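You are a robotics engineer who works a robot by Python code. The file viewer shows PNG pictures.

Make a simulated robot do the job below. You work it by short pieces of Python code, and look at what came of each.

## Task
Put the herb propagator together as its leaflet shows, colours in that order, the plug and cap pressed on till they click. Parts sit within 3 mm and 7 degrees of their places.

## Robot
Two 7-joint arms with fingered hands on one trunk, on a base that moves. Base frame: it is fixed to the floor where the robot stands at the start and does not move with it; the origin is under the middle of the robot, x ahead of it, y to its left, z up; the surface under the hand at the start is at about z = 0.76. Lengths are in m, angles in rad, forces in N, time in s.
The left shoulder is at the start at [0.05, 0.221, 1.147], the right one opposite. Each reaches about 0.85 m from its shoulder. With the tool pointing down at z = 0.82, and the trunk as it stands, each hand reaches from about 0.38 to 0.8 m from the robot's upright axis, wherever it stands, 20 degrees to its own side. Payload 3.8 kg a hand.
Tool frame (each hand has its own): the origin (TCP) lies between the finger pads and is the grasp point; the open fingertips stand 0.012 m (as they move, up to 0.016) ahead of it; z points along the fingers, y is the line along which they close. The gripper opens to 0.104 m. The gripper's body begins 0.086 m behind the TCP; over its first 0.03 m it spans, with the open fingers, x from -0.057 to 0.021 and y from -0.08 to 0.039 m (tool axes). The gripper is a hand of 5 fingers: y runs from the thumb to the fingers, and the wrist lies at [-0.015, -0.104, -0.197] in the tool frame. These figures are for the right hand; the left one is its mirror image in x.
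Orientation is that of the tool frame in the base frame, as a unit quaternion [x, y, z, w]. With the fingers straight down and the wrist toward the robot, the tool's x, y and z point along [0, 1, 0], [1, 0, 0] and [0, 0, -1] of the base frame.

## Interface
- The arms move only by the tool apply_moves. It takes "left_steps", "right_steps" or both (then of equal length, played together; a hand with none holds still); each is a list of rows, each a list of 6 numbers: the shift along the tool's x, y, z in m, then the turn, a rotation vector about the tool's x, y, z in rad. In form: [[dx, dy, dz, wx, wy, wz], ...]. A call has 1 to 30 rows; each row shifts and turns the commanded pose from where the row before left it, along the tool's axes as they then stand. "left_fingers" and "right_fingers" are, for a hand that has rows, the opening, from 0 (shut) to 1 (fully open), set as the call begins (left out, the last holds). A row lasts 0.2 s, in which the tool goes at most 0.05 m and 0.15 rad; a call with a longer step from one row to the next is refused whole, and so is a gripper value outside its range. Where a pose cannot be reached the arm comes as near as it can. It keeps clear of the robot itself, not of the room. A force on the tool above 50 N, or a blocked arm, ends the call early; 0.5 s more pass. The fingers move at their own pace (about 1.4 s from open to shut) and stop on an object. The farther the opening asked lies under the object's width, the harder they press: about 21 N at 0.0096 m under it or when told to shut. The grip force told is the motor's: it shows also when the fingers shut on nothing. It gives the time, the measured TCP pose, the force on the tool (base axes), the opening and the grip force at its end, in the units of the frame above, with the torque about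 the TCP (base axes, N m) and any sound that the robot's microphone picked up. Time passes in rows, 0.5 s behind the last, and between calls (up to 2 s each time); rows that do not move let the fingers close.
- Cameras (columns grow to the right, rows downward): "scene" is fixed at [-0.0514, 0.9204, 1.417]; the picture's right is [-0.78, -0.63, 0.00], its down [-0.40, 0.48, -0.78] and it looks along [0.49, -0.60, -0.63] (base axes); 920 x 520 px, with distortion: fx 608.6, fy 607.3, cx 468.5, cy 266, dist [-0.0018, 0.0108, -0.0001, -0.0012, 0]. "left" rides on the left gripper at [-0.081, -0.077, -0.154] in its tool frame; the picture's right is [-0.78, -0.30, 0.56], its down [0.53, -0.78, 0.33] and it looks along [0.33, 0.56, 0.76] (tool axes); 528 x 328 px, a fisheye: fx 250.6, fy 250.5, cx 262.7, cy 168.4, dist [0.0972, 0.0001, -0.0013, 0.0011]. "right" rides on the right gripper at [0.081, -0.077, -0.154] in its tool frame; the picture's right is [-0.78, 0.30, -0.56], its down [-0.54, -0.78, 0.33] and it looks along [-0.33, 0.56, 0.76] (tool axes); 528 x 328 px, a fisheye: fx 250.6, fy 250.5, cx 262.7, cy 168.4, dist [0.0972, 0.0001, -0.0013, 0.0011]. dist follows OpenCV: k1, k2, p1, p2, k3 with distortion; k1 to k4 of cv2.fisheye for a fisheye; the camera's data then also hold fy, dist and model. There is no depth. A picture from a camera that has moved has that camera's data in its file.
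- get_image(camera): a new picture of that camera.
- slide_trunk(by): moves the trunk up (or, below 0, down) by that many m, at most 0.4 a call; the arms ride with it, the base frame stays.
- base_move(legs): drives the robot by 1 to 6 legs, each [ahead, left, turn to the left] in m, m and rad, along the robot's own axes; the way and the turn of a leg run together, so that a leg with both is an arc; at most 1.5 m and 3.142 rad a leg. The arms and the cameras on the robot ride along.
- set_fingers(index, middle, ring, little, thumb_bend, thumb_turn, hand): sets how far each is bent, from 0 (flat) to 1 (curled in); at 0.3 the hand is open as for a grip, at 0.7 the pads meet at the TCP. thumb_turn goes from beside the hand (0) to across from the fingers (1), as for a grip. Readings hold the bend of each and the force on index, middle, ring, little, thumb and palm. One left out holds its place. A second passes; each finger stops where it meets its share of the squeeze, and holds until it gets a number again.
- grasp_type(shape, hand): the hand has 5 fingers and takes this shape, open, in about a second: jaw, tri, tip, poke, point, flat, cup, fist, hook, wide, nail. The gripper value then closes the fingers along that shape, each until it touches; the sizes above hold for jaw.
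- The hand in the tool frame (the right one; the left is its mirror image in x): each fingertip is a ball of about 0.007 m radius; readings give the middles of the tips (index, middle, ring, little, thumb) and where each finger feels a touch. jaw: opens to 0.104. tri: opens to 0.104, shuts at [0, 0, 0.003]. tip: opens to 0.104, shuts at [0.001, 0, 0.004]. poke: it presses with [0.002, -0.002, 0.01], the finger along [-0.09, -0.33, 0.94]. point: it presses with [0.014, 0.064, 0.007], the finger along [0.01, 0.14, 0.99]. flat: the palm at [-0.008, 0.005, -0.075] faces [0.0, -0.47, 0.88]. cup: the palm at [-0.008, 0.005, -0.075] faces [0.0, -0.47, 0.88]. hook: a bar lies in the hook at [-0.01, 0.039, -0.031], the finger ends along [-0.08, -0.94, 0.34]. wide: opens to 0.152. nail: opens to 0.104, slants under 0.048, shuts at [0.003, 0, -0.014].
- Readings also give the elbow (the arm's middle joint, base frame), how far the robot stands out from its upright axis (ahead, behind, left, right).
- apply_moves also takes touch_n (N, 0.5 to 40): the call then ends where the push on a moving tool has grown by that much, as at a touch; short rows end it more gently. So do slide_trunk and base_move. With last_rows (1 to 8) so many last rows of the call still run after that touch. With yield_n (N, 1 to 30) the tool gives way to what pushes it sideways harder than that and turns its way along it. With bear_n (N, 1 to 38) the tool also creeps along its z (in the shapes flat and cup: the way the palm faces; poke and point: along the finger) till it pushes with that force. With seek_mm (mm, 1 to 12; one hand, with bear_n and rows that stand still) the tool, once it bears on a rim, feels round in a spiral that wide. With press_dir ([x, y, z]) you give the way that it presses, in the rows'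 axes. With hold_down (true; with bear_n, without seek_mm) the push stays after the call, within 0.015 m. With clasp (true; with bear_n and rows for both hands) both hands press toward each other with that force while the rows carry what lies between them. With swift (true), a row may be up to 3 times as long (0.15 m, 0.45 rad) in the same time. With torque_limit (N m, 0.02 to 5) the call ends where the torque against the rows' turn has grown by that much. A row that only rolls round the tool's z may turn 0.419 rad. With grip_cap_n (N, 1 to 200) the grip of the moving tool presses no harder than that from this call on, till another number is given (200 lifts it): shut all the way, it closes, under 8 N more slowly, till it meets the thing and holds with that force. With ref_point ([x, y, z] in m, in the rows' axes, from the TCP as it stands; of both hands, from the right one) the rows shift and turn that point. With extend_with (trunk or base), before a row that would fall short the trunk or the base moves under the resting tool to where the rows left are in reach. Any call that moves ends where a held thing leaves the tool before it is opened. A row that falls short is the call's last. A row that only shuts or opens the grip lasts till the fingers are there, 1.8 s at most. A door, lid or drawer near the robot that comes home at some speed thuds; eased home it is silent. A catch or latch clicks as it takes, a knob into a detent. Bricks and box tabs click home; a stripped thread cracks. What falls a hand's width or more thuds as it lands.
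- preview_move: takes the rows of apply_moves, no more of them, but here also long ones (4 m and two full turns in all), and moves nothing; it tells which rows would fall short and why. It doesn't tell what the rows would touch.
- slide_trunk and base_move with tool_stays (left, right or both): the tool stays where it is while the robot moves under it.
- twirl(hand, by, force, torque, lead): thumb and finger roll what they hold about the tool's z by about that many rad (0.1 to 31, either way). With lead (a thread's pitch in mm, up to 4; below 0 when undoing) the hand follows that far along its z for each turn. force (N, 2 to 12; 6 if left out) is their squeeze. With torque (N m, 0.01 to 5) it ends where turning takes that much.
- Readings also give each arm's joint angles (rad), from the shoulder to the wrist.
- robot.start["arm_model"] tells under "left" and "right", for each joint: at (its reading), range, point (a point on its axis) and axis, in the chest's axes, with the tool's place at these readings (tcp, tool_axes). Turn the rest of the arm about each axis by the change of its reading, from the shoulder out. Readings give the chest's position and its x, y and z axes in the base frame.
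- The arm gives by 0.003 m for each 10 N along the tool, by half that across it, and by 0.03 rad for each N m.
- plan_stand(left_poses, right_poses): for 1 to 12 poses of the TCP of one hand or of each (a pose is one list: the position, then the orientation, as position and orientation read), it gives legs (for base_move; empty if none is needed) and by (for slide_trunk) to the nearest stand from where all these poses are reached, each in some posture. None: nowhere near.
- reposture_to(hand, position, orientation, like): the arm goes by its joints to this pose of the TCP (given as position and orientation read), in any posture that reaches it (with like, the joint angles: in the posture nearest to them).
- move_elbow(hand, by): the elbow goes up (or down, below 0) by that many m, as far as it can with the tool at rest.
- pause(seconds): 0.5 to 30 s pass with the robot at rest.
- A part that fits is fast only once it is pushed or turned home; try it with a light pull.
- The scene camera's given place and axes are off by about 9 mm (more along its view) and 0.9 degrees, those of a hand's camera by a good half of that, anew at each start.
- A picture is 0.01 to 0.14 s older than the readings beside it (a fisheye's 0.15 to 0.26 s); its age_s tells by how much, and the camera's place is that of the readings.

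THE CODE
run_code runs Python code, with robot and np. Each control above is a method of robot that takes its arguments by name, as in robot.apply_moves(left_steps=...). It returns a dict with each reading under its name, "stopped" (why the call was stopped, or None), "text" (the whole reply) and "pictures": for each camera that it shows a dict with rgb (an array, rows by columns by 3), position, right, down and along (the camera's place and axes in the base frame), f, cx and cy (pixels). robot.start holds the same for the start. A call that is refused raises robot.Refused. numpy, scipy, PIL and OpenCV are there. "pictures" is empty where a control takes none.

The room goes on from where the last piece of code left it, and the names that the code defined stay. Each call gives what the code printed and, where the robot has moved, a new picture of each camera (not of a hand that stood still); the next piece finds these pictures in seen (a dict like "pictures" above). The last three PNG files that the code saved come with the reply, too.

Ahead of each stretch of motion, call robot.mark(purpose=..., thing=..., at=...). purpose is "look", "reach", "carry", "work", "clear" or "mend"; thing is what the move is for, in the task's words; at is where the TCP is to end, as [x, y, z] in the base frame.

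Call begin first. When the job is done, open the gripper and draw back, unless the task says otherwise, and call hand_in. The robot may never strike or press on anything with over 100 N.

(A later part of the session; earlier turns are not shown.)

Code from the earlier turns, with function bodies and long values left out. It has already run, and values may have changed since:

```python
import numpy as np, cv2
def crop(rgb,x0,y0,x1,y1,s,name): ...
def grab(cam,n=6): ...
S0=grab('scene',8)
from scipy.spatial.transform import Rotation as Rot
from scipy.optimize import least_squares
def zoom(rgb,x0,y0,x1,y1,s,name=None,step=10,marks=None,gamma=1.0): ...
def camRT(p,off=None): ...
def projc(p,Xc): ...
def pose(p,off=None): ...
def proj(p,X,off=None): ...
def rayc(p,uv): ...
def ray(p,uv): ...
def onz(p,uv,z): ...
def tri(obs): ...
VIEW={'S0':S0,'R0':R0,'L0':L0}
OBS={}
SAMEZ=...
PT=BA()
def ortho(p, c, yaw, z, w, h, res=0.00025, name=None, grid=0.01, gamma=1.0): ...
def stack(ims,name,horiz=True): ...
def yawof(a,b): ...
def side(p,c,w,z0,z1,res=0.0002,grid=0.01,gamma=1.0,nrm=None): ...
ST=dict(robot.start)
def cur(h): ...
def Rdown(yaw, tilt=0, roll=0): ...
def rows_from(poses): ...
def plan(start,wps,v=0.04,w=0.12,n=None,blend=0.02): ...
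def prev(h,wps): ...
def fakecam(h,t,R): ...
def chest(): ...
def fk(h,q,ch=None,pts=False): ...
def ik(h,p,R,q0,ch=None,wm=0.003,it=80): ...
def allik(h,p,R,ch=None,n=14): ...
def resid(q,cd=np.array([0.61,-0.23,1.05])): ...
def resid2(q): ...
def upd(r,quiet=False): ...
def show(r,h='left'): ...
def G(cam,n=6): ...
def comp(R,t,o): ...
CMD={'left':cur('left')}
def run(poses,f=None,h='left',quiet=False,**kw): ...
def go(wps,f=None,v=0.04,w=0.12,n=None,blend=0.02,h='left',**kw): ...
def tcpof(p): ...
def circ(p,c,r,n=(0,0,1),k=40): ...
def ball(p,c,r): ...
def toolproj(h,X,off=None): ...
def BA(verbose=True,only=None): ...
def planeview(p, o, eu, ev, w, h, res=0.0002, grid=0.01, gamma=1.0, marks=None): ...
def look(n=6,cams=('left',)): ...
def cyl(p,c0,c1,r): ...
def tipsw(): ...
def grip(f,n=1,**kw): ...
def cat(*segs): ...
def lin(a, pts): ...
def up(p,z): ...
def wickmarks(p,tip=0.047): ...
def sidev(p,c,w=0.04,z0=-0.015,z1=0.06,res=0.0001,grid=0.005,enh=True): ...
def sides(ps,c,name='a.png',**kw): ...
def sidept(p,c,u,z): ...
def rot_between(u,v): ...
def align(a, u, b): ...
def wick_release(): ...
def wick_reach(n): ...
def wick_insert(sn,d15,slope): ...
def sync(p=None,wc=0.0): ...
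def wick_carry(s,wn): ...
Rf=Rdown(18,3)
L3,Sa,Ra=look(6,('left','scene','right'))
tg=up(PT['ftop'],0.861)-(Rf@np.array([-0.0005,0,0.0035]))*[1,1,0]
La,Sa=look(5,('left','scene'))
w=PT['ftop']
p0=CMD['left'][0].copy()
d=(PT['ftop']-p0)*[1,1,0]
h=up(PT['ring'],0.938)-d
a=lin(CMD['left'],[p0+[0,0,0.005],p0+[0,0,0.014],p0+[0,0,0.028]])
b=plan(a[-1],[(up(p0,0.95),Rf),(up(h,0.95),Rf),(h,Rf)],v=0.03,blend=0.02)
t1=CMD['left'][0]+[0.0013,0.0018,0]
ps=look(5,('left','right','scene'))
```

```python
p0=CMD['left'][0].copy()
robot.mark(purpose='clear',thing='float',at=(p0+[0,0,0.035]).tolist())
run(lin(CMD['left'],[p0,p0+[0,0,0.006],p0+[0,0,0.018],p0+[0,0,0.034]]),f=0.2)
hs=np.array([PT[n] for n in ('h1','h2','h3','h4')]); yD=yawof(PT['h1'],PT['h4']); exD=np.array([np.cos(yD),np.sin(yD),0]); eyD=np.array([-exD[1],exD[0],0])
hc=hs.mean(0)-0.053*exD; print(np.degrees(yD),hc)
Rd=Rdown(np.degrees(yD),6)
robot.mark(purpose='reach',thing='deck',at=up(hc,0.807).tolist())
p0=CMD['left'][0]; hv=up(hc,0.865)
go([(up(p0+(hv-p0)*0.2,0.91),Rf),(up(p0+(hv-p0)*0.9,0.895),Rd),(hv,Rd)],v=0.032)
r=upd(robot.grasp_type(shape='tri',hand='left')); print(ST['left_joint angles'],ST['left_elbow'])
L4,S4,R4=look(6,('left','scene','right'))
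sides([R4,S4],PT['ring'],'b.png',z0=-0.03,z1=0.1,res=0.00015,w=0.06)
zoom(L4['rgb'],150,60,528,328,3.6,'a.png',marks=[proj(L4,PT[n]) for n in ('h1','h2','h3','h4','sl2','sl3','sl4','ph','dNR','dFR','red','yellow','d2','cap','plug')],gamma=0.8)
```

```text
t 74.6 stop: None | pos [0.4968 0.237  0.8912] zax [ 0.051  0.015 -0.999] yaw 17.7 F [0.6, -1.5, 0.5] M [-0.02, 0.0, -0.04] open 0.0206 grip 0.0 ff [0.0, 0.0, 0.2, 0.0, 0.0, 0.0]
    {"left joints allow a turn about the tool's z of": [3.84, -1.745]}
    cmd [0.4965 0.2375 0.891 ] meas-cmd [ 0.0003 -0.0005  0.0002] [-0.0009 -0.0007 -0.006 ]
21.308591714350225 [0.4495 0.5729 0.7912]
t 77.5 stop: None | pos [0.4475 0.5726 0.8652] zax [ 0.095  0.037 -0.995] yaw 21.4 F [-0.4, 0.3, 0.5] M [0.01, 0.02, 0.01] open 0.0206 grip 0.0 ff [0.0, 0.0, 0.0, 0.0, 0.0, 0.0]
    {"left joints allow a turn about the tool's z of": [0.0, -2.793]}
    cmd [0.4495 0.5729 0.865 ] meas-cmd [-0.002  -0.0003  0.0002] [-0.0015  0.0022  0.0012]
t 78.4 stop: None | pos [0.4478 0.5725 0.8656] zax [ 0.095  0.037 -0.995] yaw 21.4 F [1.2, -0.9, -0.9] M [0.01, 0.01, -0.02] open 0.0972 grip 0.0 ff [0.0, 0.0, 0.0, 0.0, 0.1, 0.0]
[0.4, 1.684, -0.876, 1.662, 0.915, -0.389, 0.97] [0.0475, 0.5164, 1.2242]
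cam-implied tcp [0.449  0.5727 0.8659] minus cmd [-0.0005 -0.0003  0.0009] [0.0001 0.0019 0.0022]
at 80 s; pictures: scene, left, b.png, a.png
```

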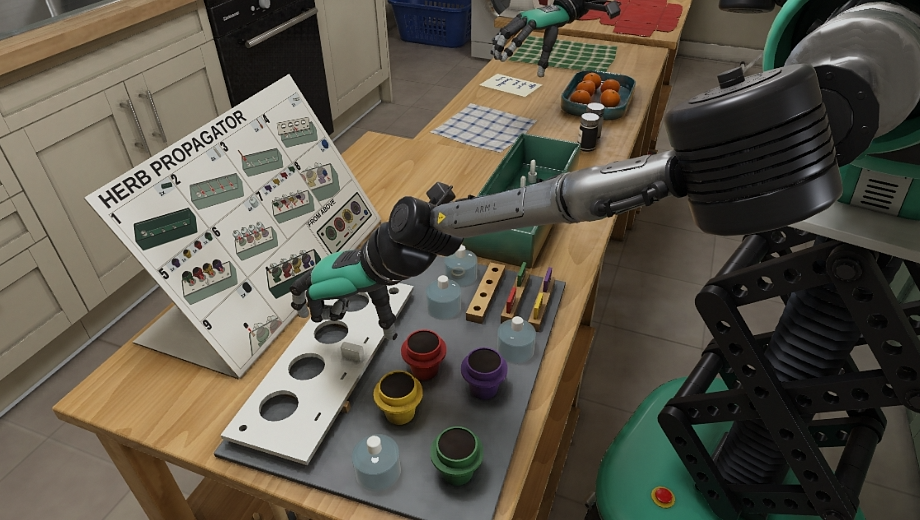

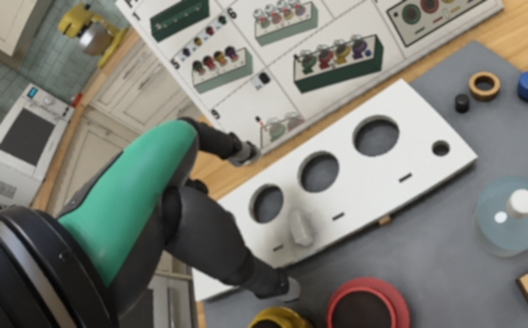

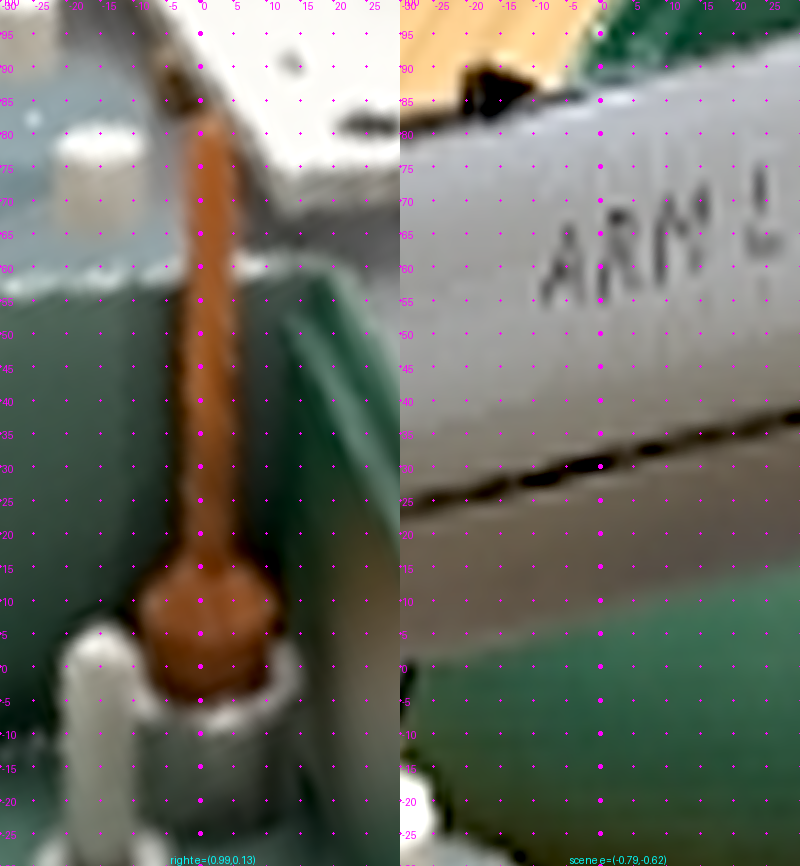

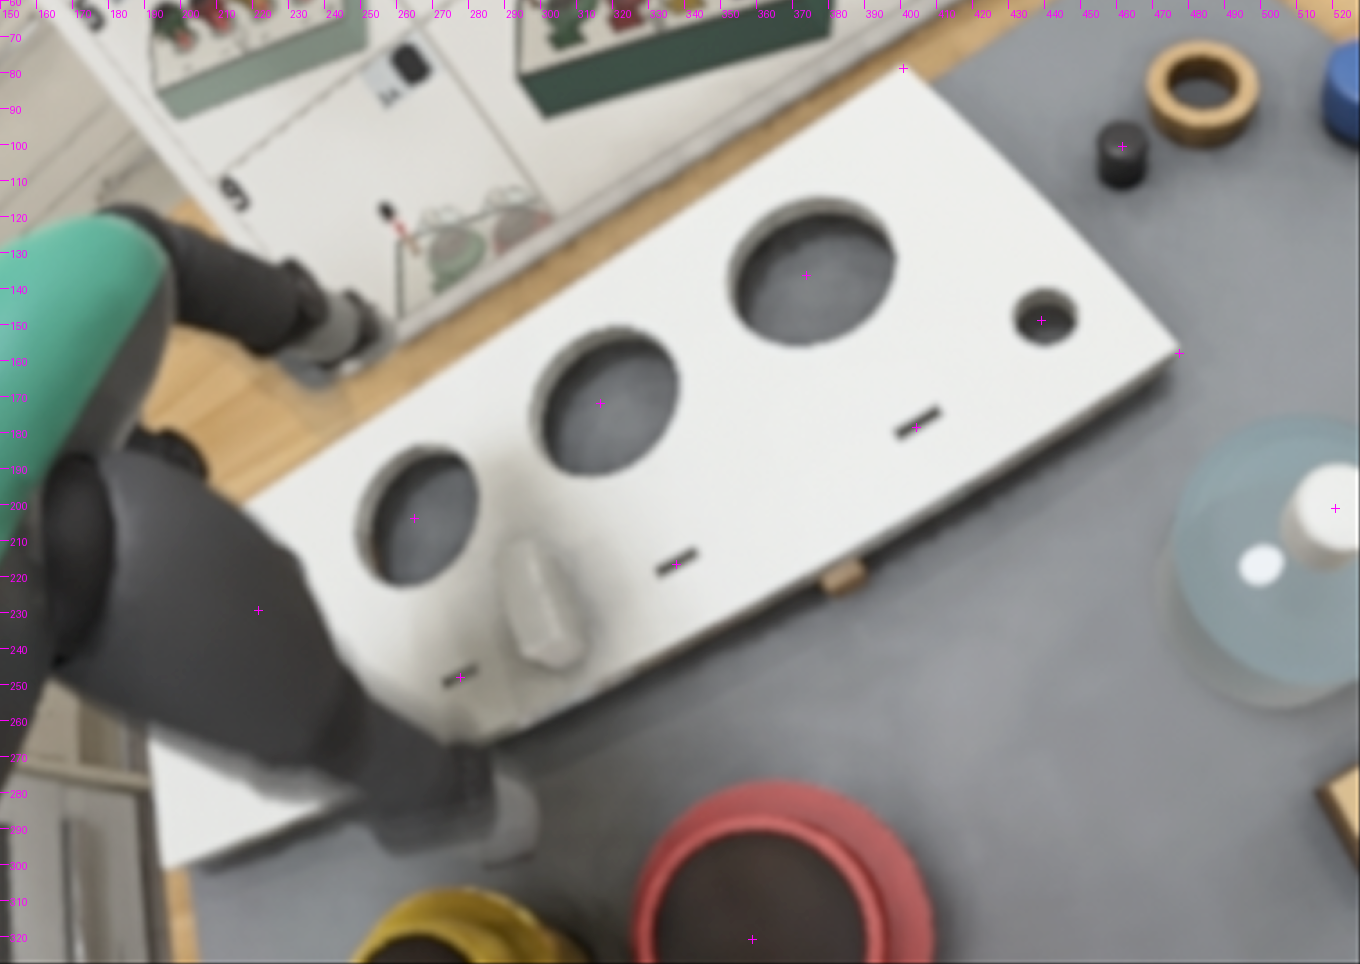

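```python
from scipy.ndimage import map_coordinates, gaussian_filter1d
def gray(p):
    if 'g' not in p: p['g']=p['rgb'].astype(np.float32).min(2)
    return p['g']
def edge_meas(p,X,N,rng_px=3.0,minc=25,img=None):
    # X points, N outward normals (bright -> dark). returns uv of edges, 2D normals, ok
    g=gray(p) if img is None else img
    uv=proj(p,X); T=np.cross(N,[0,0,1.]); t2=proj(p,X+1e-4*T)-uv; t2/=np.linalg.norm(t2,axis=1)[:,None]
    n2=np.c_[-t2[:,1],t2[:,0]]; sg=np.sign(((proj(p,X+1e-4*N)-uv)*n2).sum(1)); n2*=sg[:,None]
    s=np.arange(-rng_px-2,rng_px+2.01,0.25)
    pr=0
    for k in (-0.7,0,0.7):
        Q=uv[:,None]+s[None,:,None]*n2[:,None]+k*t2[:,None]
        pr=pr+map_coordinates(g,[Q[...,1],Q[...,0]],order=1,mode='nearest')/3
    d=-gaussian_filter1d(pr,2.0,axis=1,order=1)*4; d[:,np.abs(s)>rng_px]=0
    i=d.argmax(1); ar=np.arange(len(i)); i=np.clip(i,1,len(s)-2)
    a,b,c=d[ar,i-1],d[ar,i],d[ar,i+1]; off=0.5*(a-c)/np.minimum(a-2*b+c,-1e-6)
    e=s[i]+np.clip(off,-1,1)*0.25
    H,W=g.shape
    ok=(b>minc)&(np.abs(e)<rng_px-0.3)&(uv[:,0]>3)&(uv[:,0]<W-4)&(uv[:,1]>3)&(uv[:,1]<H-4)
    return uv+e[:,None]*n2,n2,ok,pr[ar,np.clip(i-7,0,len(s)-1)]
DK=dict(a=0.0595,b=0.168,hx=0.017,r=0.025,fx=0.040,fy=0.149,fr=0.005,px=-0.034,py=-0.147,pr=0.008)
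def deckpts(D):
    X=[];N=[];L=[]
    for s in (1,-1):
        for y in np.linspace(-0.16,0.16,41): X.append([s*D['a'],y,0]);N.append([s,0,0]);L.append('far' if s>0 else 'near')
        for x in np.linspace(-0.053,0.053,17): X.append([x,s*D['b'],0]);N.append([0,s,0]);L.append('left' if s>0 else 'right')
    cs=[(D['hx'],y,D['r'],24,'h%d'%(i+1)) for i,y in enumerate((0.105,0.035,-0.035,-0.105))]+[(D['fx'],D['fy'],D['fr'],10,'fh'),(D['px'],D['py'],D['pr'],12,'ph')]
    for x,y,r,n,l in cs:
        for th in np.arange(n)*2*np.pi/n: X.append([x+r*np.cos(th),y+r*np.sin(th),0]);N.append([-np.cos(th),-np.sin(th),0]);L.append(l)
    return np.array(X),np.array(N,float),np.array(L)
def Rz(y): return Rot.from_euler('z',y).as_matrix()
cD=hs.mean(0)-0.017*exD; RD=Rz(yD)
for p in (S0,L4):
    X,N,Lb=deckpts(DK); uv,n2,ok,br=edge_meas(p,cD+X@RD.T,N@RD.T,3.0,15); ok&=br>140
    Q=(onz(p,uv,cD[2])-cD)@RD
    print(p['cam'])
    for l in ('far','near','left','right'):
        m=ok&(Lb==l); 
        if m.sum()>3:
            i=0 if l in('far','near') else 1; print(' ',l,m.sum(),np.polyfit(Q[m,1-i],Q[m,i],1)*[57.3,1000])
    for l in ('h1','h2','h3','h4','fh','ph'):
        m=ok&(Lb==l)
        if m.sum()>5:
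            s=least_squares(lambda x:(np.hypot(Q[m,0]-x[0],Q[m,1]-x[1])-x[2])*1000,[Q[m,0].mean(),Q[m,1].mean(),0.01],loss='soft_l1',f_scale=0.3); print(' ',l,m.sum(),s.x*1000)
stack([ortho(L4,hc,yD,0.7912,0.1,0.08,res=0.00015,grid=0.005),ortho(L4,hc,yD,0.8112,0.1,0.08,res=0.00015,grid=0.005)],'a.png')
stack([ortho(S0,hc,yD,0.7912,0.1,0.08,res=0.00015,grid=0.005),ortho(S0,hc,yD,0.8112,0.1,0.08,res=0.00015,grid=0.005)],'b.png')
```

```text
scene
  far 41 [-0.1656 60.5114]
  near 40 [ -0.1231 -57.8443]
  left 17 [  0.12   166.6304]
  right 17 [   0.002  -167.6561]
  h1 24 [ 17.0126 104.9643  24.535 ]
  h2 24 [17.2394 34.7982 24.5282]
  h3 24 [ 17.3747 -35.4053  24.4884]
  h4 24 [  17.5375 -105.5444   24.4662]
  fh 10 [ 39.9541 149.1288   4.6769]
  ph 12 [ -32.2465 -147.2202    7.9776]
left
  far 33 [-0.1    62.4617]
  near 27 [ -0.19   -57.6899]
  left 7 [ -0.0638 168.9301]
  right 17 [   0.2662 -168.8282]
  h1 6 [ 10.7125 120.0411  40.025 ]
  h2 24 [18.5129 34.8479 24.2396]
  h3 22 [ 18.6509 -35.8205  24.3438]
  h4 24 [  18.6664 -106.4457   24.3113]
  ph 10 [ -31.6186 -148.066     7.855 ]
at 80 s; pictures: a.png, b.png
```

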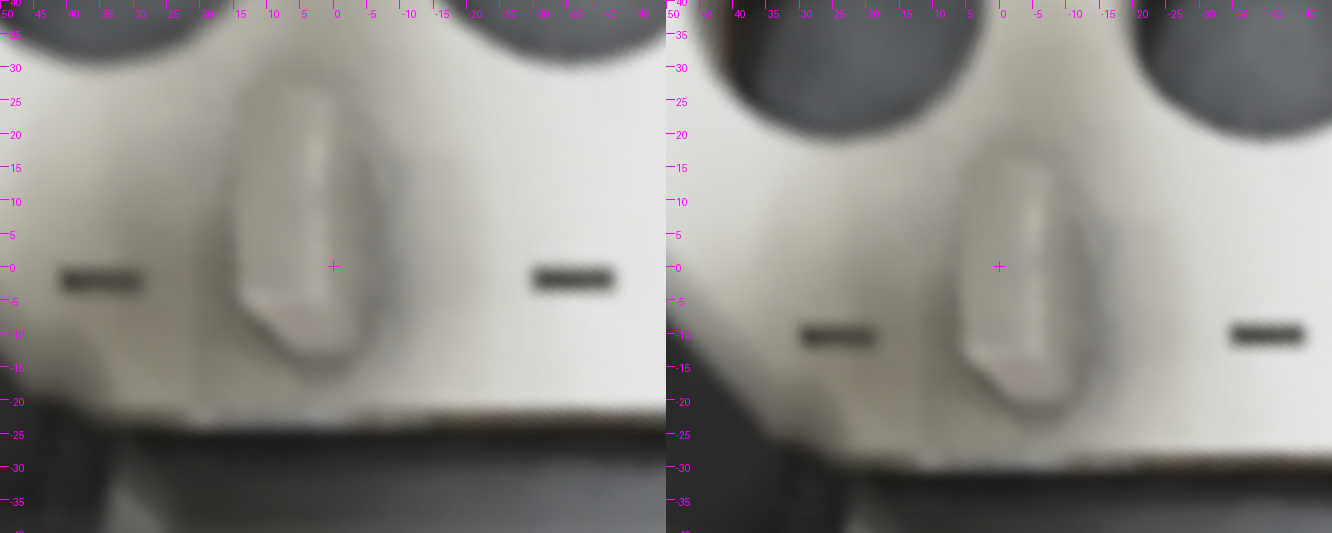

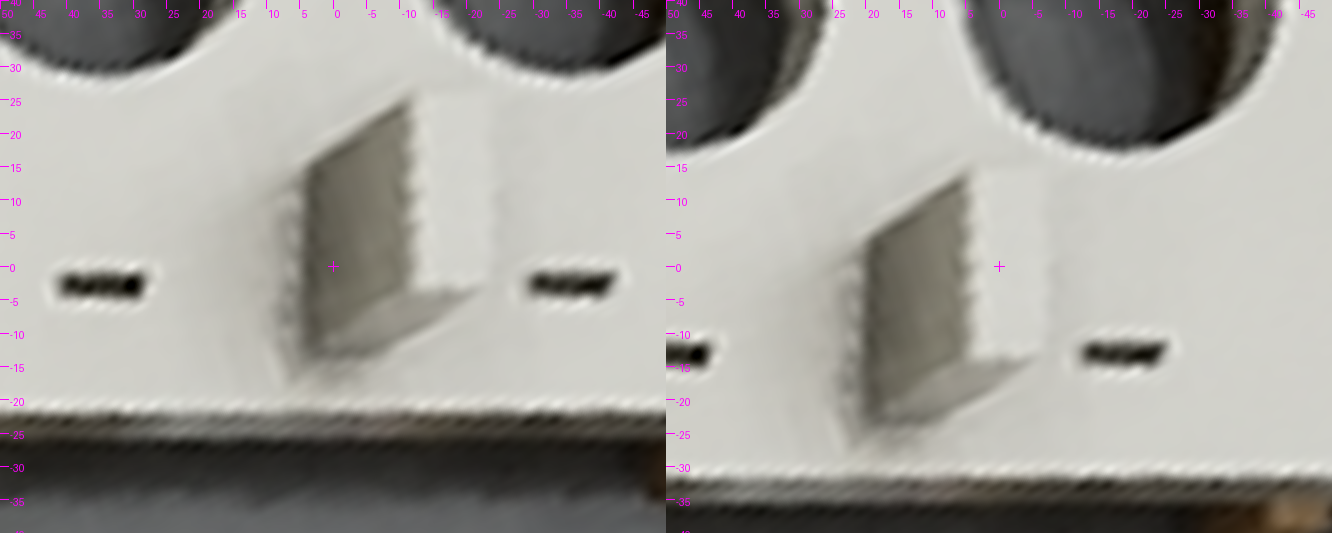

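```python
def deckfeat(p):
    X,N,Lb=deckpts(DK); uv,n2,ok,br=edge_meas(p,cD+X@RD.T,N@RD.T,3.0,15); ok&=br>140
    Q=(onz(p,uv,cD[2])-cD)@RD; ln={}; out={}
    for l in ('far','near','left','right'):
        m=ok&(Lb==l); i=0 if l in('far','near') else 1
        s=least_squares(lambda x:(Q[m,i]-x[0]*Q[m,1-i]-x[1])*1000,[0,np.median(Q[m,i])],loss='soft_l1',f_scale=0.2); ln[l]=s.x
    for n,a,b in (('dFR','far','right'),('dNR','near','right'),('dFL','far','left'),('dNL','near','left')):
        x,y=np.linalg.solve([[1,-ln[a][0]],[-ln[b][0],1]],[ln[a][1],ln[b][1]]); out[n]=(x,y)
    for l in ('h1','h2','h3','h4','fh','ph'):
        m=ok&(Lb==l)
        if m.sum()>8:
            s=least_squares(lambda x:(np.hypot(Q[m,0]-x[0],Q[m,1]-x[1])-x[2])*1000,[Q[m,0].mean(),Q[m,1].mean(),0.01],loss='soft_l1',f_scale=0.3); out[l]=tuple(s.x[:2])
    return {n:tuple(proj(p,cD+RD@np.array([x,y,0]))) for n,(x,y) in out.items()}
OBS['S0'].update(deckfeat(S0)); f=deckfeat(L4); f.pop('dFL')
VIEW['L4']=L4; OBS['L4']=dict(f,sl4=(405,177.5),sl3=(338,216.3),sl2=(277.8,247.8),cap=(461.7,99.3))
SAMEZ[5].append('dNL')
BA(only=['s1','s4','h1','h2','h3','h4','dNL','dNR','dFR','ph','cap','plug','ring','sl2','sl3','sl4','red','d1','d2'])
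```

```text
{'scene': array([-0.0088, -0.0064,  0.0055, -0.0011, -0.0006, -0.006 ]), 'left': array([ 0.0007,  0.0004, -0.0016, -0.0115,  0.0004, -0.0097]), 'right': array([-0.0042, -0.0028,  0.0041,  0.0031, -0.0016, -0.005 ])}
R0 [ 0.0001 -0.0002  0.0002 -0.0001 -0.0011 -0.0012] [0.4295 0.0317 1.0669]
L0 [-0.0004  0.0002 -0.0003  0.0004 -0.0018 -0.0011] [0.3213 0.4176 1.1054]
R1 [ 0.0005 -0.0002 -0.     -0.      0.0006  0.0003] [ 0.6808 -0.1351  0.9455]
L1 [-0.0006  0.     -0.0003  0.0003  0.0008 -0.0003] [0.4206 0.286  0.8629]
L2 [ 0.0006  0.0003 -0.0003 -0.0008  0.0014 -0.0014] [0.3839 0.3823 0.8921]
L3 [-0.      0.0002 -0.     -0.0001 -0.0005  0.0003] [0.5707 0.3742 0.8993]
L4 [ 0.0002 -0.0002  0.0008  0.0006 -0.0002  0.0008] [0.4488 0.5728 0.8651]
tips [[1.3, 0.5], [0.3, 0.5], [-0.7, 0.7], [0.3, -0.0], [-0.4, 0.3], [0.2, 0.9], [0.8, -1.4]] [[-0.1, -0.2], [0.1, -0.0], [0.6, 0.4], [0.1, -0.3]]
cap [0.5565 0.4006 0.7835] {'S0': [0.1, 0.3], 'R0': [-0.1, 0.2], 'L0': [-0.3, -0.6], 'L2': [-0.1, -0.0], 'L3': [-0.1, -0.1], 'L4': [0.1, 0.0]}
d1 [0.4661 0.3225 0.8288] {'S0': [-0.1, -0.2], 'R0': [0.2, 0.0], 'L0': [0.1, 0.0], 'R1': [-0.1, 0.3], 'L2': [-0.0, 0.3]}
d2 [0.4376 0.3978 0.8285] {'S0': [-0.1, -0.5], 'L2': [-0.0, 0.2]}
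dFR [0.6005 0.4519 0.7919] {'S0': [-0.0, -0.0], 'R0': [0.3, -0.1], 'L0': [0.2, 0.6], 'R1': [0.0, 0.4], 'L2': [-0.1, -0.0], 'L3': [-0.1, -0.1], 'L4': [0.0, 0.2]}
dNL [0.3681 0.7198 0.792 ] {'S0': [0.0, 0.3], 'L4': [0.3, -0.1]}
dNR [0.4901 0.4081 0.7915] {'S0': [0.5, -0.1], 'R0': [0.0, 0.1], 'L0': [-0.0, -0.1], 'R1': [0.2, 0.2], 'L2': [-0.3, -0.4], 'L3': [-0.8, -0.0], 'L4': [0.2, 0.1]}
h1 [0.4612 0.6893 0.7917] {'S0': [-0.0, -0.2], 'R1': [-0.2, -0.1]}
h2 [0.4868 0.6241 0.7917] {'S0': [0.0, -0.1], 'L0': [-0.4, -0.2], 'R1': [-0.1, -0.1], 'L4': [0.1, 0.1]}
h3 [0.5123 0.5589 0.7917] {'S0': [-0.0, -0.1], 'L0': [-0.3, -0.2], 'R1': [-0.3, -0.0], 'L4': [0.0, 0.1]}
h4 [0.5376 0.4937 0.7918] {'S0': [0.1, -0.1], 'L0': [-0.3, -0.3], 'R1': [-0.2, 0.1], 'L4': [-0.1, 0.1]}
ph [0.5063 0.4372 0.7919] {'S0': [-0.0, 0.0], 'L0': [0.0, -0.1], 'R1': [-0.1, 0.2], 'L3': [0.2, 0.3], 'L4': [-0.2, -0.1]}
plug [0.5522 0.3314 0.7902] {'S0': [-0.0, 0.1], 'R0': [-0.1, 0.1], 'L0': [-0.1, 0.2], 'R1': [0.7, -0.3], 'L1': [0.2, -0.4], 'L2': [-0.3, 0.3], 'L3': [0.5, 0.1]}
red [0.3721 0.5122 0.8253] {'S0': [-0.2, -0.2], 'L0': [0.1, -0.0], 'L2': [-0.0, 0.2]}
ring [0.4957 0.2353 0.7848] {'R0': [0.3, 0.1], 'R1': [-0.3, -0.4], 'L1': [0.0, 0.1], 'L3': [-0.2, -0.2]}
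s1 [0.488  0.1865 0.7844] {'R0': [0.1, -0.2], 'L0': [0.0, 0.1], 'R1': [0.1, -0.1], 'L1': [0.1, 0.1]}
s4 [ 0.5543 -0.0127  0.7844] {'S0': [0.1, 0.0], 'R0': [0.2, -0.0], 'L0': [-0.0, 0.1], 'R1': [0.0, -0.0]}
sl2 [0.4344 0.6038 0.7917] {'S0': [-0.0, -0.1], 'L0': [0.2, 0.2], 'L4': [-0.1, -0.0]}
sl3 [0.4601 0.5383 0.7918] {'S0': [0.0, 0.0], 'L0': [0.1, 0.2], 'L4': [-0.0, -0.1]}
sl4 [0.4856 0.4731 0.7919] {'S0': [0.0, 0.1], 'L0': [0.1, 0.4], 'L3': [0.2, -0.1], 'L4': [-0.1, -0.1]}
at 80 s; pictures: none, as the robot has not moved
```

```python
hs=np.array([PT[n] for n in ('h1','h2','h3','h4')]); yD=yawof(PT['h1'],PT['h4']); RD=Rz(yD); exD,eyD=RD[:,0],RD[:,1]
cD=hs.mean(0)-0.016*exD; hc=cD-0.0365*exD; print(np.degrees(yD),cD,hc)
DK=dict(a=0.0590,b=0.1667,hx=0.016,r=0.0245,fx=0.0385,fy=0.149,fr=0.0048,px=-0.0335,py=-0.1465,pr=0.008)
CMD['left']=((L4['T'][0]+CMD['left'][0])/2,CMD['left'][1])
Rd=Rdown(np.degrees(yD),6)
tg=up(hc,0.8077)
robot.mark(purpose='reach',thing='deck',at=tg.tolist())
go([(tg+[0,0,0.02],Rd),(tg,Rd)],f=0.44,n=7,blend=0.005)
La,Sa=look(3,('left','scene'))
print(ST['left_fingertips'])
zoom(La['rgb'],210,140,340,280,7,'a.png',marks=[ball(La,x,0.007) for x in tipsw()[[0,1,4]]]+[proj(La,hc+np.array([[0.015,0.005,0.02],[0.015,-0.005,0.02],[-0.015,-0.005,0.02],[-0.015,0.005,0.02],[0.015,0.005,0.02]])@RD.T)],gamma=0.8)
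zoom(Sa['rgb'],290,290,410,390,8,'b.png',gamma=0.7)
```

```text
21.349596197958462 [0.4846 0.5857 0.7917] [0.4506 0.5724 0.7917]
t 81.8 stop: None | pos [0.4499 0.5719 0.8078] zax [ 0.095  0.037 -0.995] yaw 21.4 F [0.2, 0.5, -0.2] M [-0.04, 0.0, 0.02] open 0.046 grip 0.0 ff [0.1, 0.1, 0.0, 0.0, 0.0, 0.0]
    {"left joints allow a turn about the tool's z of": [0.0, -2.618]}
    cmd [0.4506 0.5724 0.8077] meas-cmd [-0.0007 -0.0005  0.0001] [-0.0015  0.0022  0.0005]
cam-implied tcp [0.4498 0.5725 0.8076] minus cmd [-0.0008  0.0001 -0.0001] [-0.0017  0.0023  0.0008]
[[-0.0093, 0.0296, 0.0043], [0.0094, 0.0302, 0.0044], [0.0253, -0.0067, -0.0551], [0.0364, -0.0078, -0.0613], [0.0007, -0.0301, 0.0028]]
at 82 s; pictures: scene, left, a.png, b.png
```

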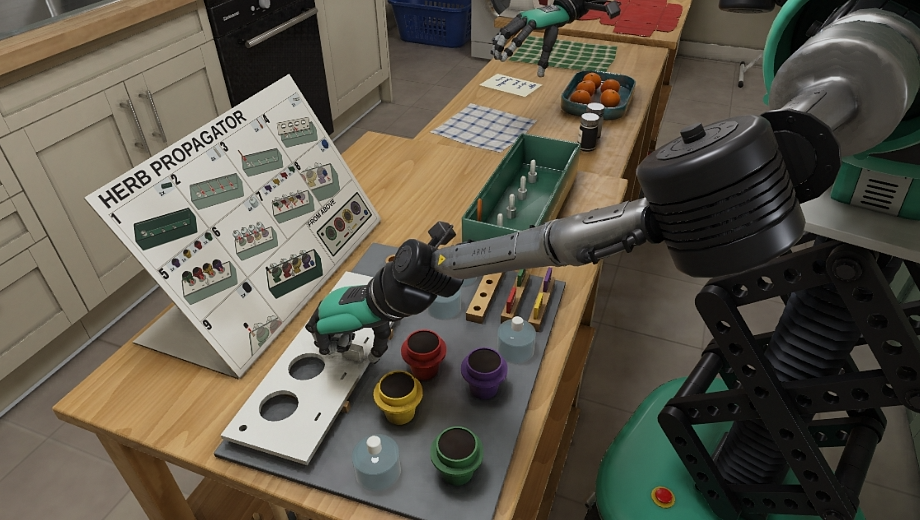

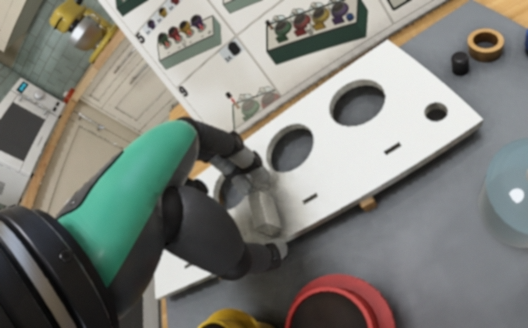

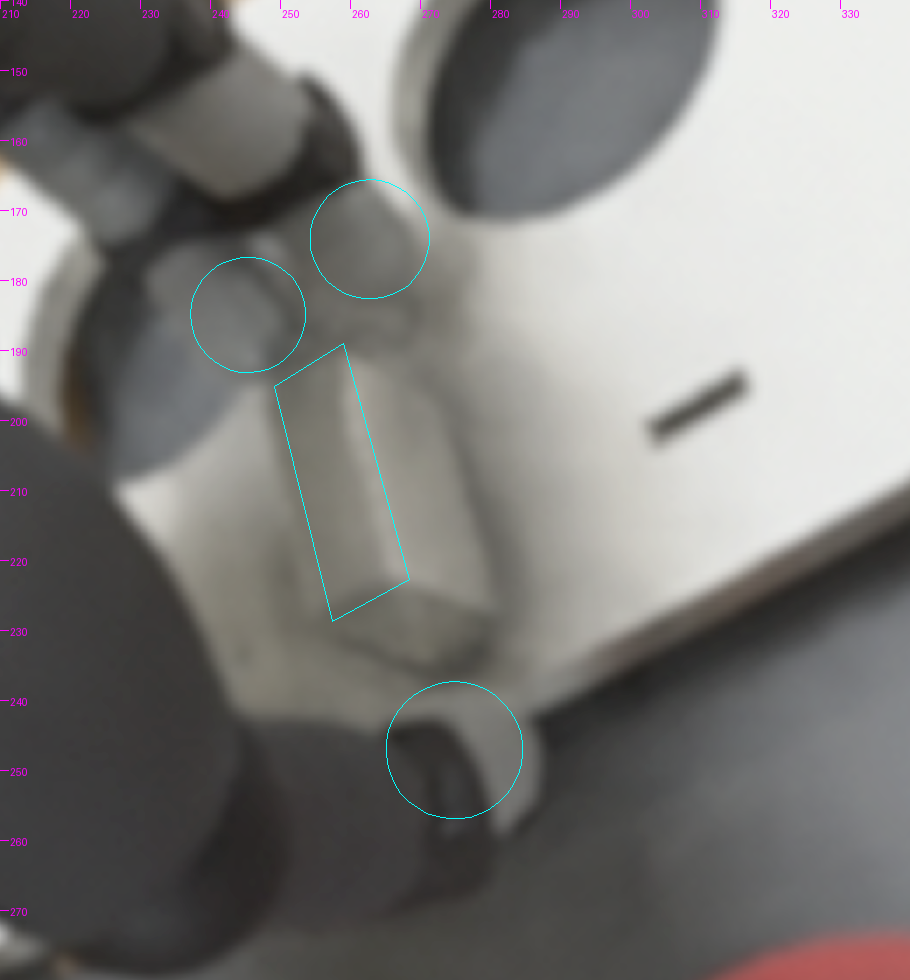

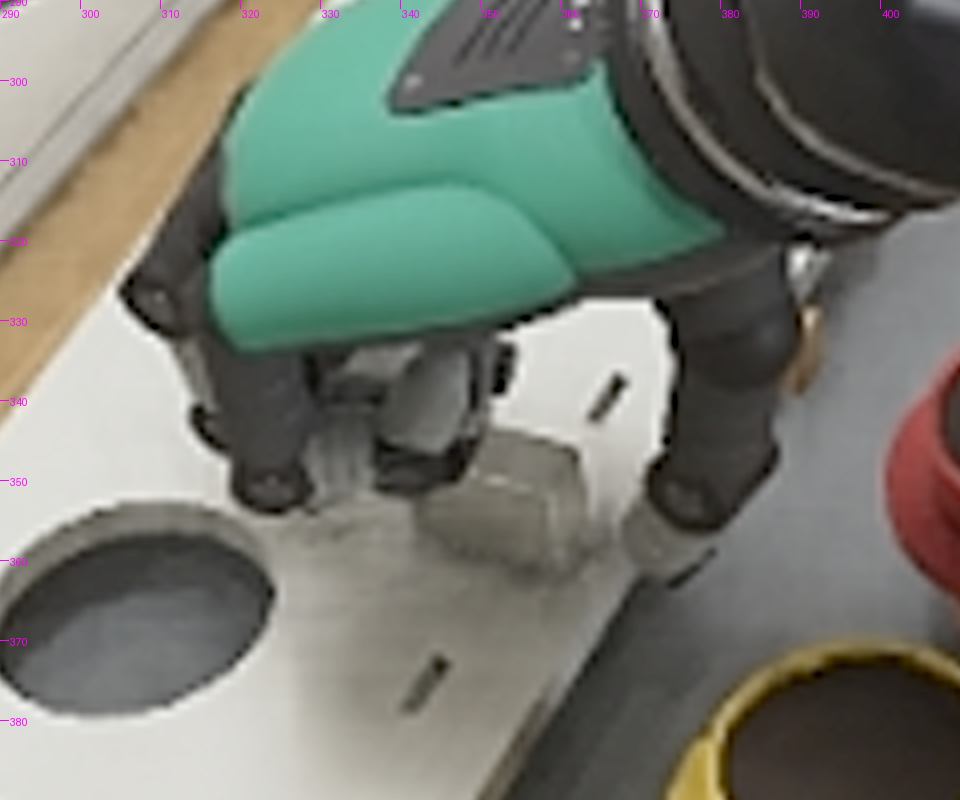

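```python
def fitdeck(views,c0,R0_,rngs=(5,3,2,1.5),verbose=True,minb=120,prior=None):
    X,N,Lb=deckpts(DK); c=np.array(c0,float); R=R0_.copy()
    for rg_ in rngs:
        M=[]
        for p in views:
            uv,n2,ok,br=edge_meas(p,c+X@R.T,N@R.T,rg_,10); ok&=br>minb; M.append((p,X[ok],uv[ok],n2[ok]))
        def res(x):
            RR=Rot.from_rotvec(x[3:]).as_matrix()@R
            return np.concatenate([((proj(p,c+x[:3]+Xs@RR.T)-uv)*n2).sum(1) for p,Xs,uv,n2 in M if len(Xs)]+[x[:3]/0.02,x[3:]/0.1])
        s=least_squares(res,np.zeros(6),loss='cauchy',f_scale=0.15*rg_+0.1,x_scale=[1e-3]*3+[1e-2]*3)
        c=c+s.x[:3]; R=Rot.from_rotvec(s.x[3:]).as_matrix()@R
    if verbose: print('deck',[p['cam']+str(len(Xs)) for p,Xs,_,_ in M],'medres %.2f'%np.median(np.abs(s.fun)),'c',c,'ypr',Rot.from_matrix(R).as_euler('ZYX',degrees=True).round(2))
    return c,R
def deckmarks(p,c,R):
    a,b=DK['a'],DK['b']; cs=np.array([[a,b,0],[a,-b,0],[-a,-b,0],[-a,b,0],[a,b,0]])
    out=[proj(p,c+np.linspace(cs[i],cs[i+1],20)@R.T) for i in range(4)]
    for y in (0.105,0.035,-0.035,-0.105): out.append(circ(p,c+R@[DK['hx'],y,0],DK['r'],R[:,2]))
    out.append(circ(p,c+R@[DK['fx'],DK['fy'],0],DK['fr'],R[:,2])); out.append(circ(p,c+R@[DK['px'],DK['py'],0],DK['pr'],R[:,2]))
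    return out
fitdeck([Sa],cD,RD); fitdeck([La],cD,RD)
r=grip(0.0,grip_cap_n=20); print(ST['left_fingertips'])
p0=CMD['left'][0].copy()
robot.mark(purpose='carry',thing='deck',at=[0.471,0.071,0.851])
run(lin(CMD['left'],[p0+[0,0,0.003],p0+[0,0,0.009],p0+[0,0,0.016],p0+[0,0,0.022]])); print(ST['left_fingertips'])
La,Sa=look(3,('left','scene'))
c,R=fitdeck([Sa],cD+[0,0,0.02],RD,rngs=(8,5,3,2,1.5)); c2,R2=fitdeck([La],c,R,rngs=(8,5,3,2,1.5))
zoom(Sa['rgb'],200,240,440,480,4,'a.png',marks=deckmarks(Sa,c,R)); zoom(La['rgb'],130,20,528,328,3,'b.png',marks=deckmarks(La,c2,R2))
```

```text
deck ['scene124'] medres 0.05 c [0.4844 0.5859 0.7918] ypr [21.4  -0.11 -0.08]
deck ['left146'] medres 0.18 c [0.4844 0.5867 0.7918] ypr [21.43 -0.32  0.09]
t 83.1 stop: None | pos [0.4499 0.5717 0.8075] zax [ 0.095  0.037 -0.995] yaw 21.4 F [0.2, 0.2, -0.5] M [0.04, 0.02, -0.03] open 0.0227 grip 19.4 ff [4.7, 10.7, 0.1, 0.0, 12.9, 0.0]
    {'left_mean force': [0.48, 0.04, 0.04], 'left_touch': [[-0.0037, 0.0121, 0.0029], [0.0079, 0.0157, 0.004], None, None, [-0.0002, -0.0129, 0.0027]], "left joints allow a turn about the tool's z of": [0.0, -2.618]}
    cmd [0.4506 0.5724 0.8077] meas-cmd [-0.0007 -0.0007 -0.0002] [-0.0015  0.0022  0.0005]
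[[-0.0084, 0.0115, 0.0026], [0.0092, 0.0209, 0.0032], [0.0253, -0.0071, -0.0569], [0.0363, -0.0087, -0.064], [-0.0013, -0.0176, 0.0013]]
t 84.3 stop: None | pos [0.4501 0.5709 0.8304] zax [ 0.095  0.037 -0.995] yaw 21.4 F [-0.2, -0.2, -1.8] M [-0.02, 0.06, -0.02] open 0.02 grip 19.7 ff [6.6, 16.8, 0.0, 0.0, 17.7, 0.0]
    {'left_touch': [[-0.0048, 0.0091, 0.0019], [0.0075, 0.0185, 0.0041], None, None, [-0.0012, -0.0118, 0.0026]], "left joints allow a turn about the tool's z of": [0.0, -2.618]}
    cmd [0.4506 0.5724 0.8297] meas-cmd [-0.0005 -0.0015  0.0007] [-0.0015  0.0022  0.0005]
[[-0.0081, 0.0097, 0.0024], [0.008, 0.0227, 0.0056], [0.0245, -0.005, -0.065], [0.0365, -0.0058, -0.0698], [-0.0017, -0.0165, 0.0024]]
cam-implied tcp [0.4489 0.571  0.83  ] minus cmd [-0.0017 -0.0014  0.0003] [-0.0003  0.0031  0.0008]
deck ['scene142'] medres 0.07 c [0.4829 0.5903 0.8134] ypr [28.27  3.31 -1.23]
deck ['left141'] medres 0.16 c [0.4823 0.5901 0.8136] ypr [28.56  3.24 -0.85]
at 84 s; pictures: scene, left, a.png, b.png
```

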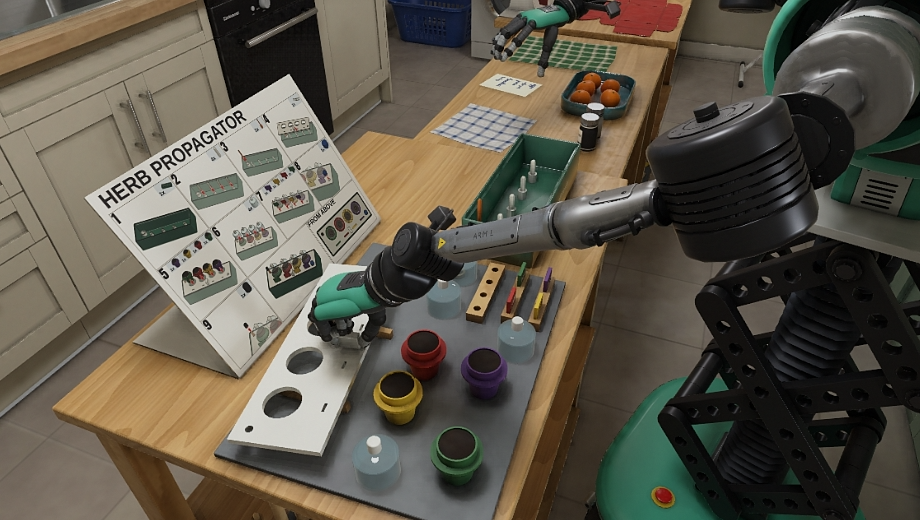

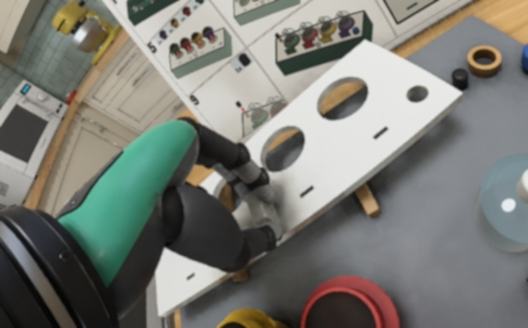

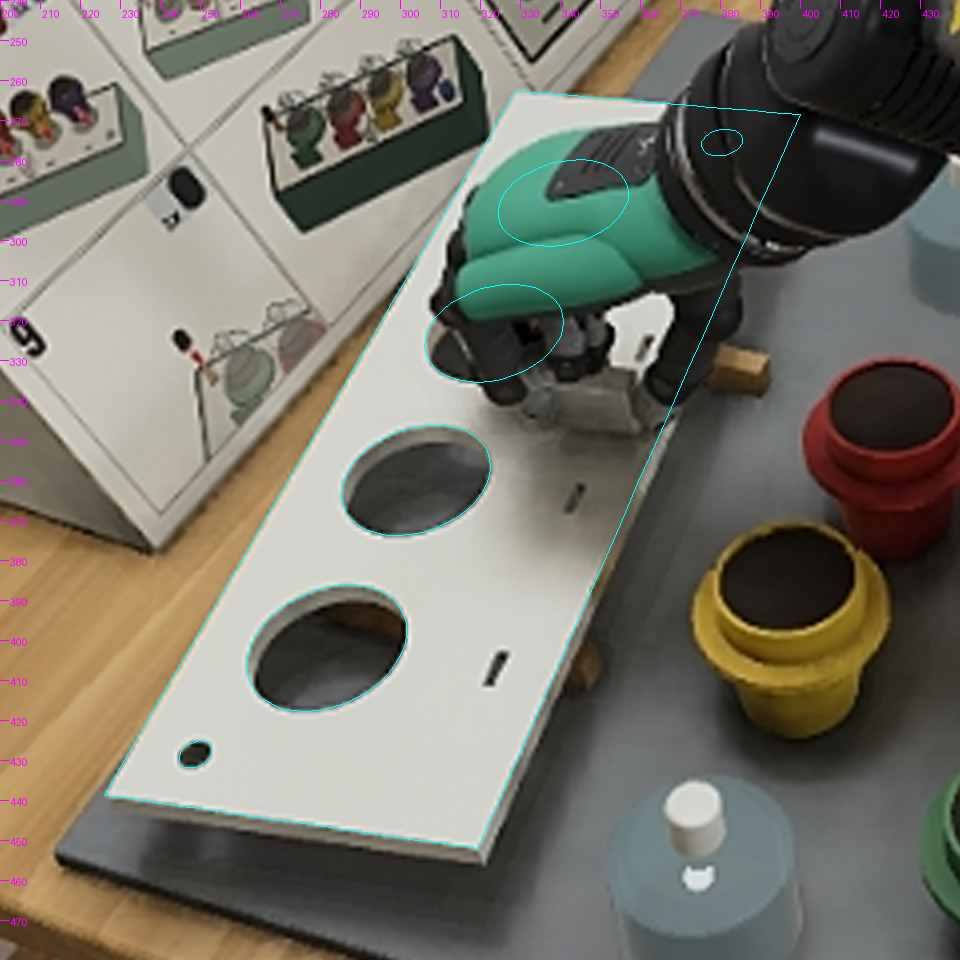

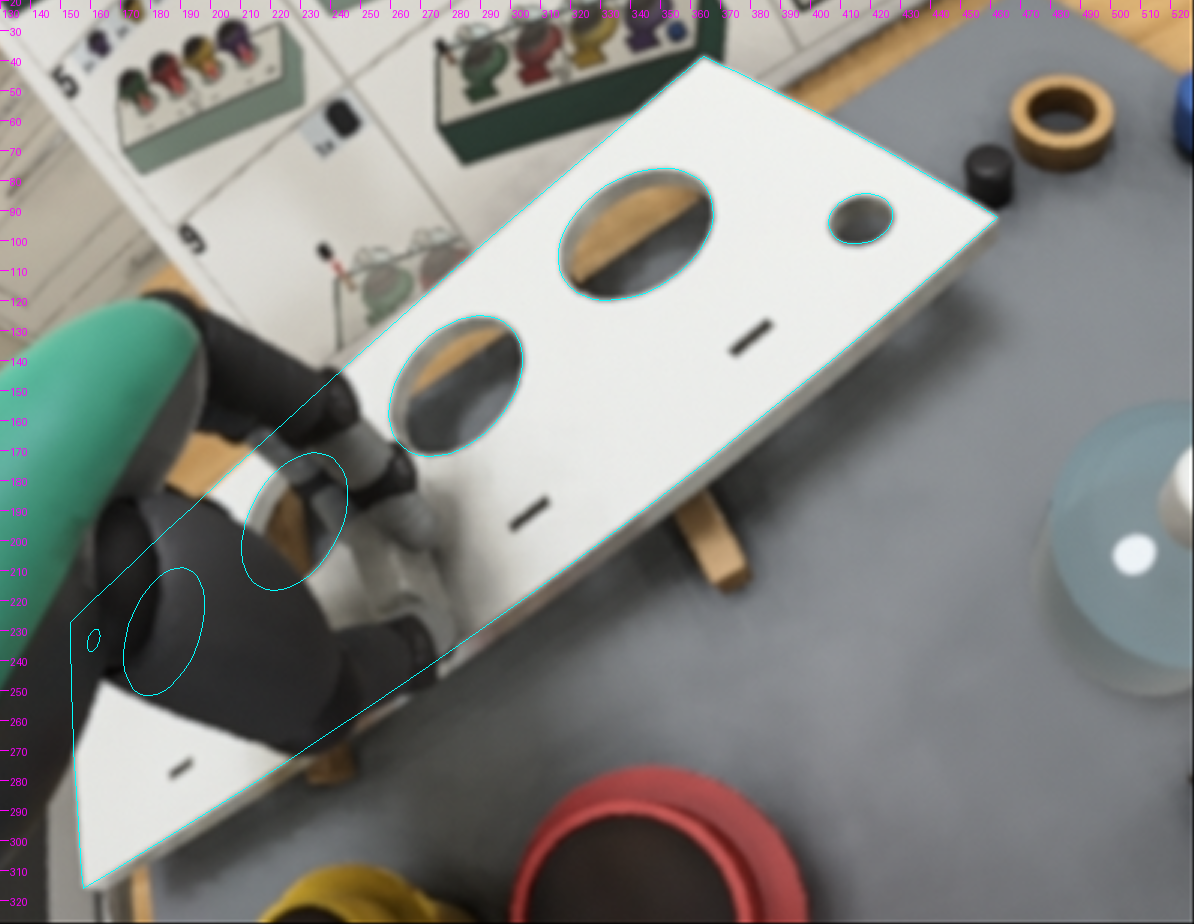

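```python
for k in range(2):
    r=upd(robot.pause(seconds=1.0)); print(ST['left_fingertips'],r.get('left_mean force'))
    La,Sa=look(1,('left','scene'))
    c,R=fitdeck([Sa],c,R,rngs=(8,5,3,2,1.5)); c2,R2=fitdeck([La],c,R,rngs=(8,5,3,2,1.5))
zoom(La['rgb'],210,140,340,280,7,'a.png',marks=[ball(La,x,0.007) for x in tipsw()[[0,1,4]]],gamma=0.8)
```

```text
t 85.3 stop: None | pos [0.4503 0.571  0.8302] zax [ 0.095  0.037 -0.995] yaw 21.4 F [-0.1, -0.6, -0.5] M [0.0, 0.0, -0.02] open 0.0203 grip 19.5 ff [6.2, 17.4, 0.0, 0.0, 17.7, 0.0]
    {'left_mean force': [0.11, 0.34, -1.7], 'left_touch': [[-0.0042, 0.0099, 0.0018], [0.0081, 0.0179, 0.0045], None, None, [-0.001, -0.0127, 0.0034]]}
[[-0.0081, 0.0097, 0.0024], [0.008, 0.0227, 0.0056], [0.0253, -0.0036, -0.0662], [0.0375, -0.0061, -0.0712], [-0.0017, -0.0165, 0.0024]] [0.11, 0.34, -1.7]
cam-implied tcp [0.4491 0.5711 0.8298] minus cmd [-0.0014 -0.0013  0.0001] [-0.0011  0.0034  0.0008]
deck ['scene143'] medres 0.07 c [0.484  0.5897 0.8123] ypr [28.04  3.05 -1.83]
deck ['left145'] medres 0.18 c [0.483  0.5895 0.8134] ypr [28.03  3.03 -1.94]
t 86.3 stop: None | pos [0.4503 0.571  0.8302] zax [ 0.095  0.037 -0.995] yaw 21.4 F [0.3, 0.2, -2.3] M [-0.05, 0.03, 0.0] open 0.0196 grip 20.0 ff [1.9, 15.7, 0.0, 0.1, 16.2, 0.1]
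    {'left_mean force': [0.11, 0.0, -1.77], 'left_touch': [[-0.003, 0.0085, 0.0023], [0.0098, 0.0171, 0.0036], None, None, [0.0009, -0.0118, 0.0031]]}
[[-0.0084, 0.0097, 0.0024], [0.0098, 0.0208, 0.005], [0.0253, -0.0036, -0.0662], [0.0375, -0.0061, -0.0712], [0.0008, -0.0163, 0.0017]] [0.11, 0.0, -1.77]
cam-implied tcp [0.4492 0.5711 0.8298] minus cmd [-0.0014 -0.0013  0.0001] [-0.0011  0.0034  0.0007]
deck ['scene143'] medres 0.05 c [0.4828 0.5911 0.8128] ypr [27.69  2.81 -0.07]
deck ['left144'] medres 0.20 c [0.4832 0.5887 0.8133] ypr [25.08  2.59  0.33]
at 86 s; pictures: scene, a.png
```

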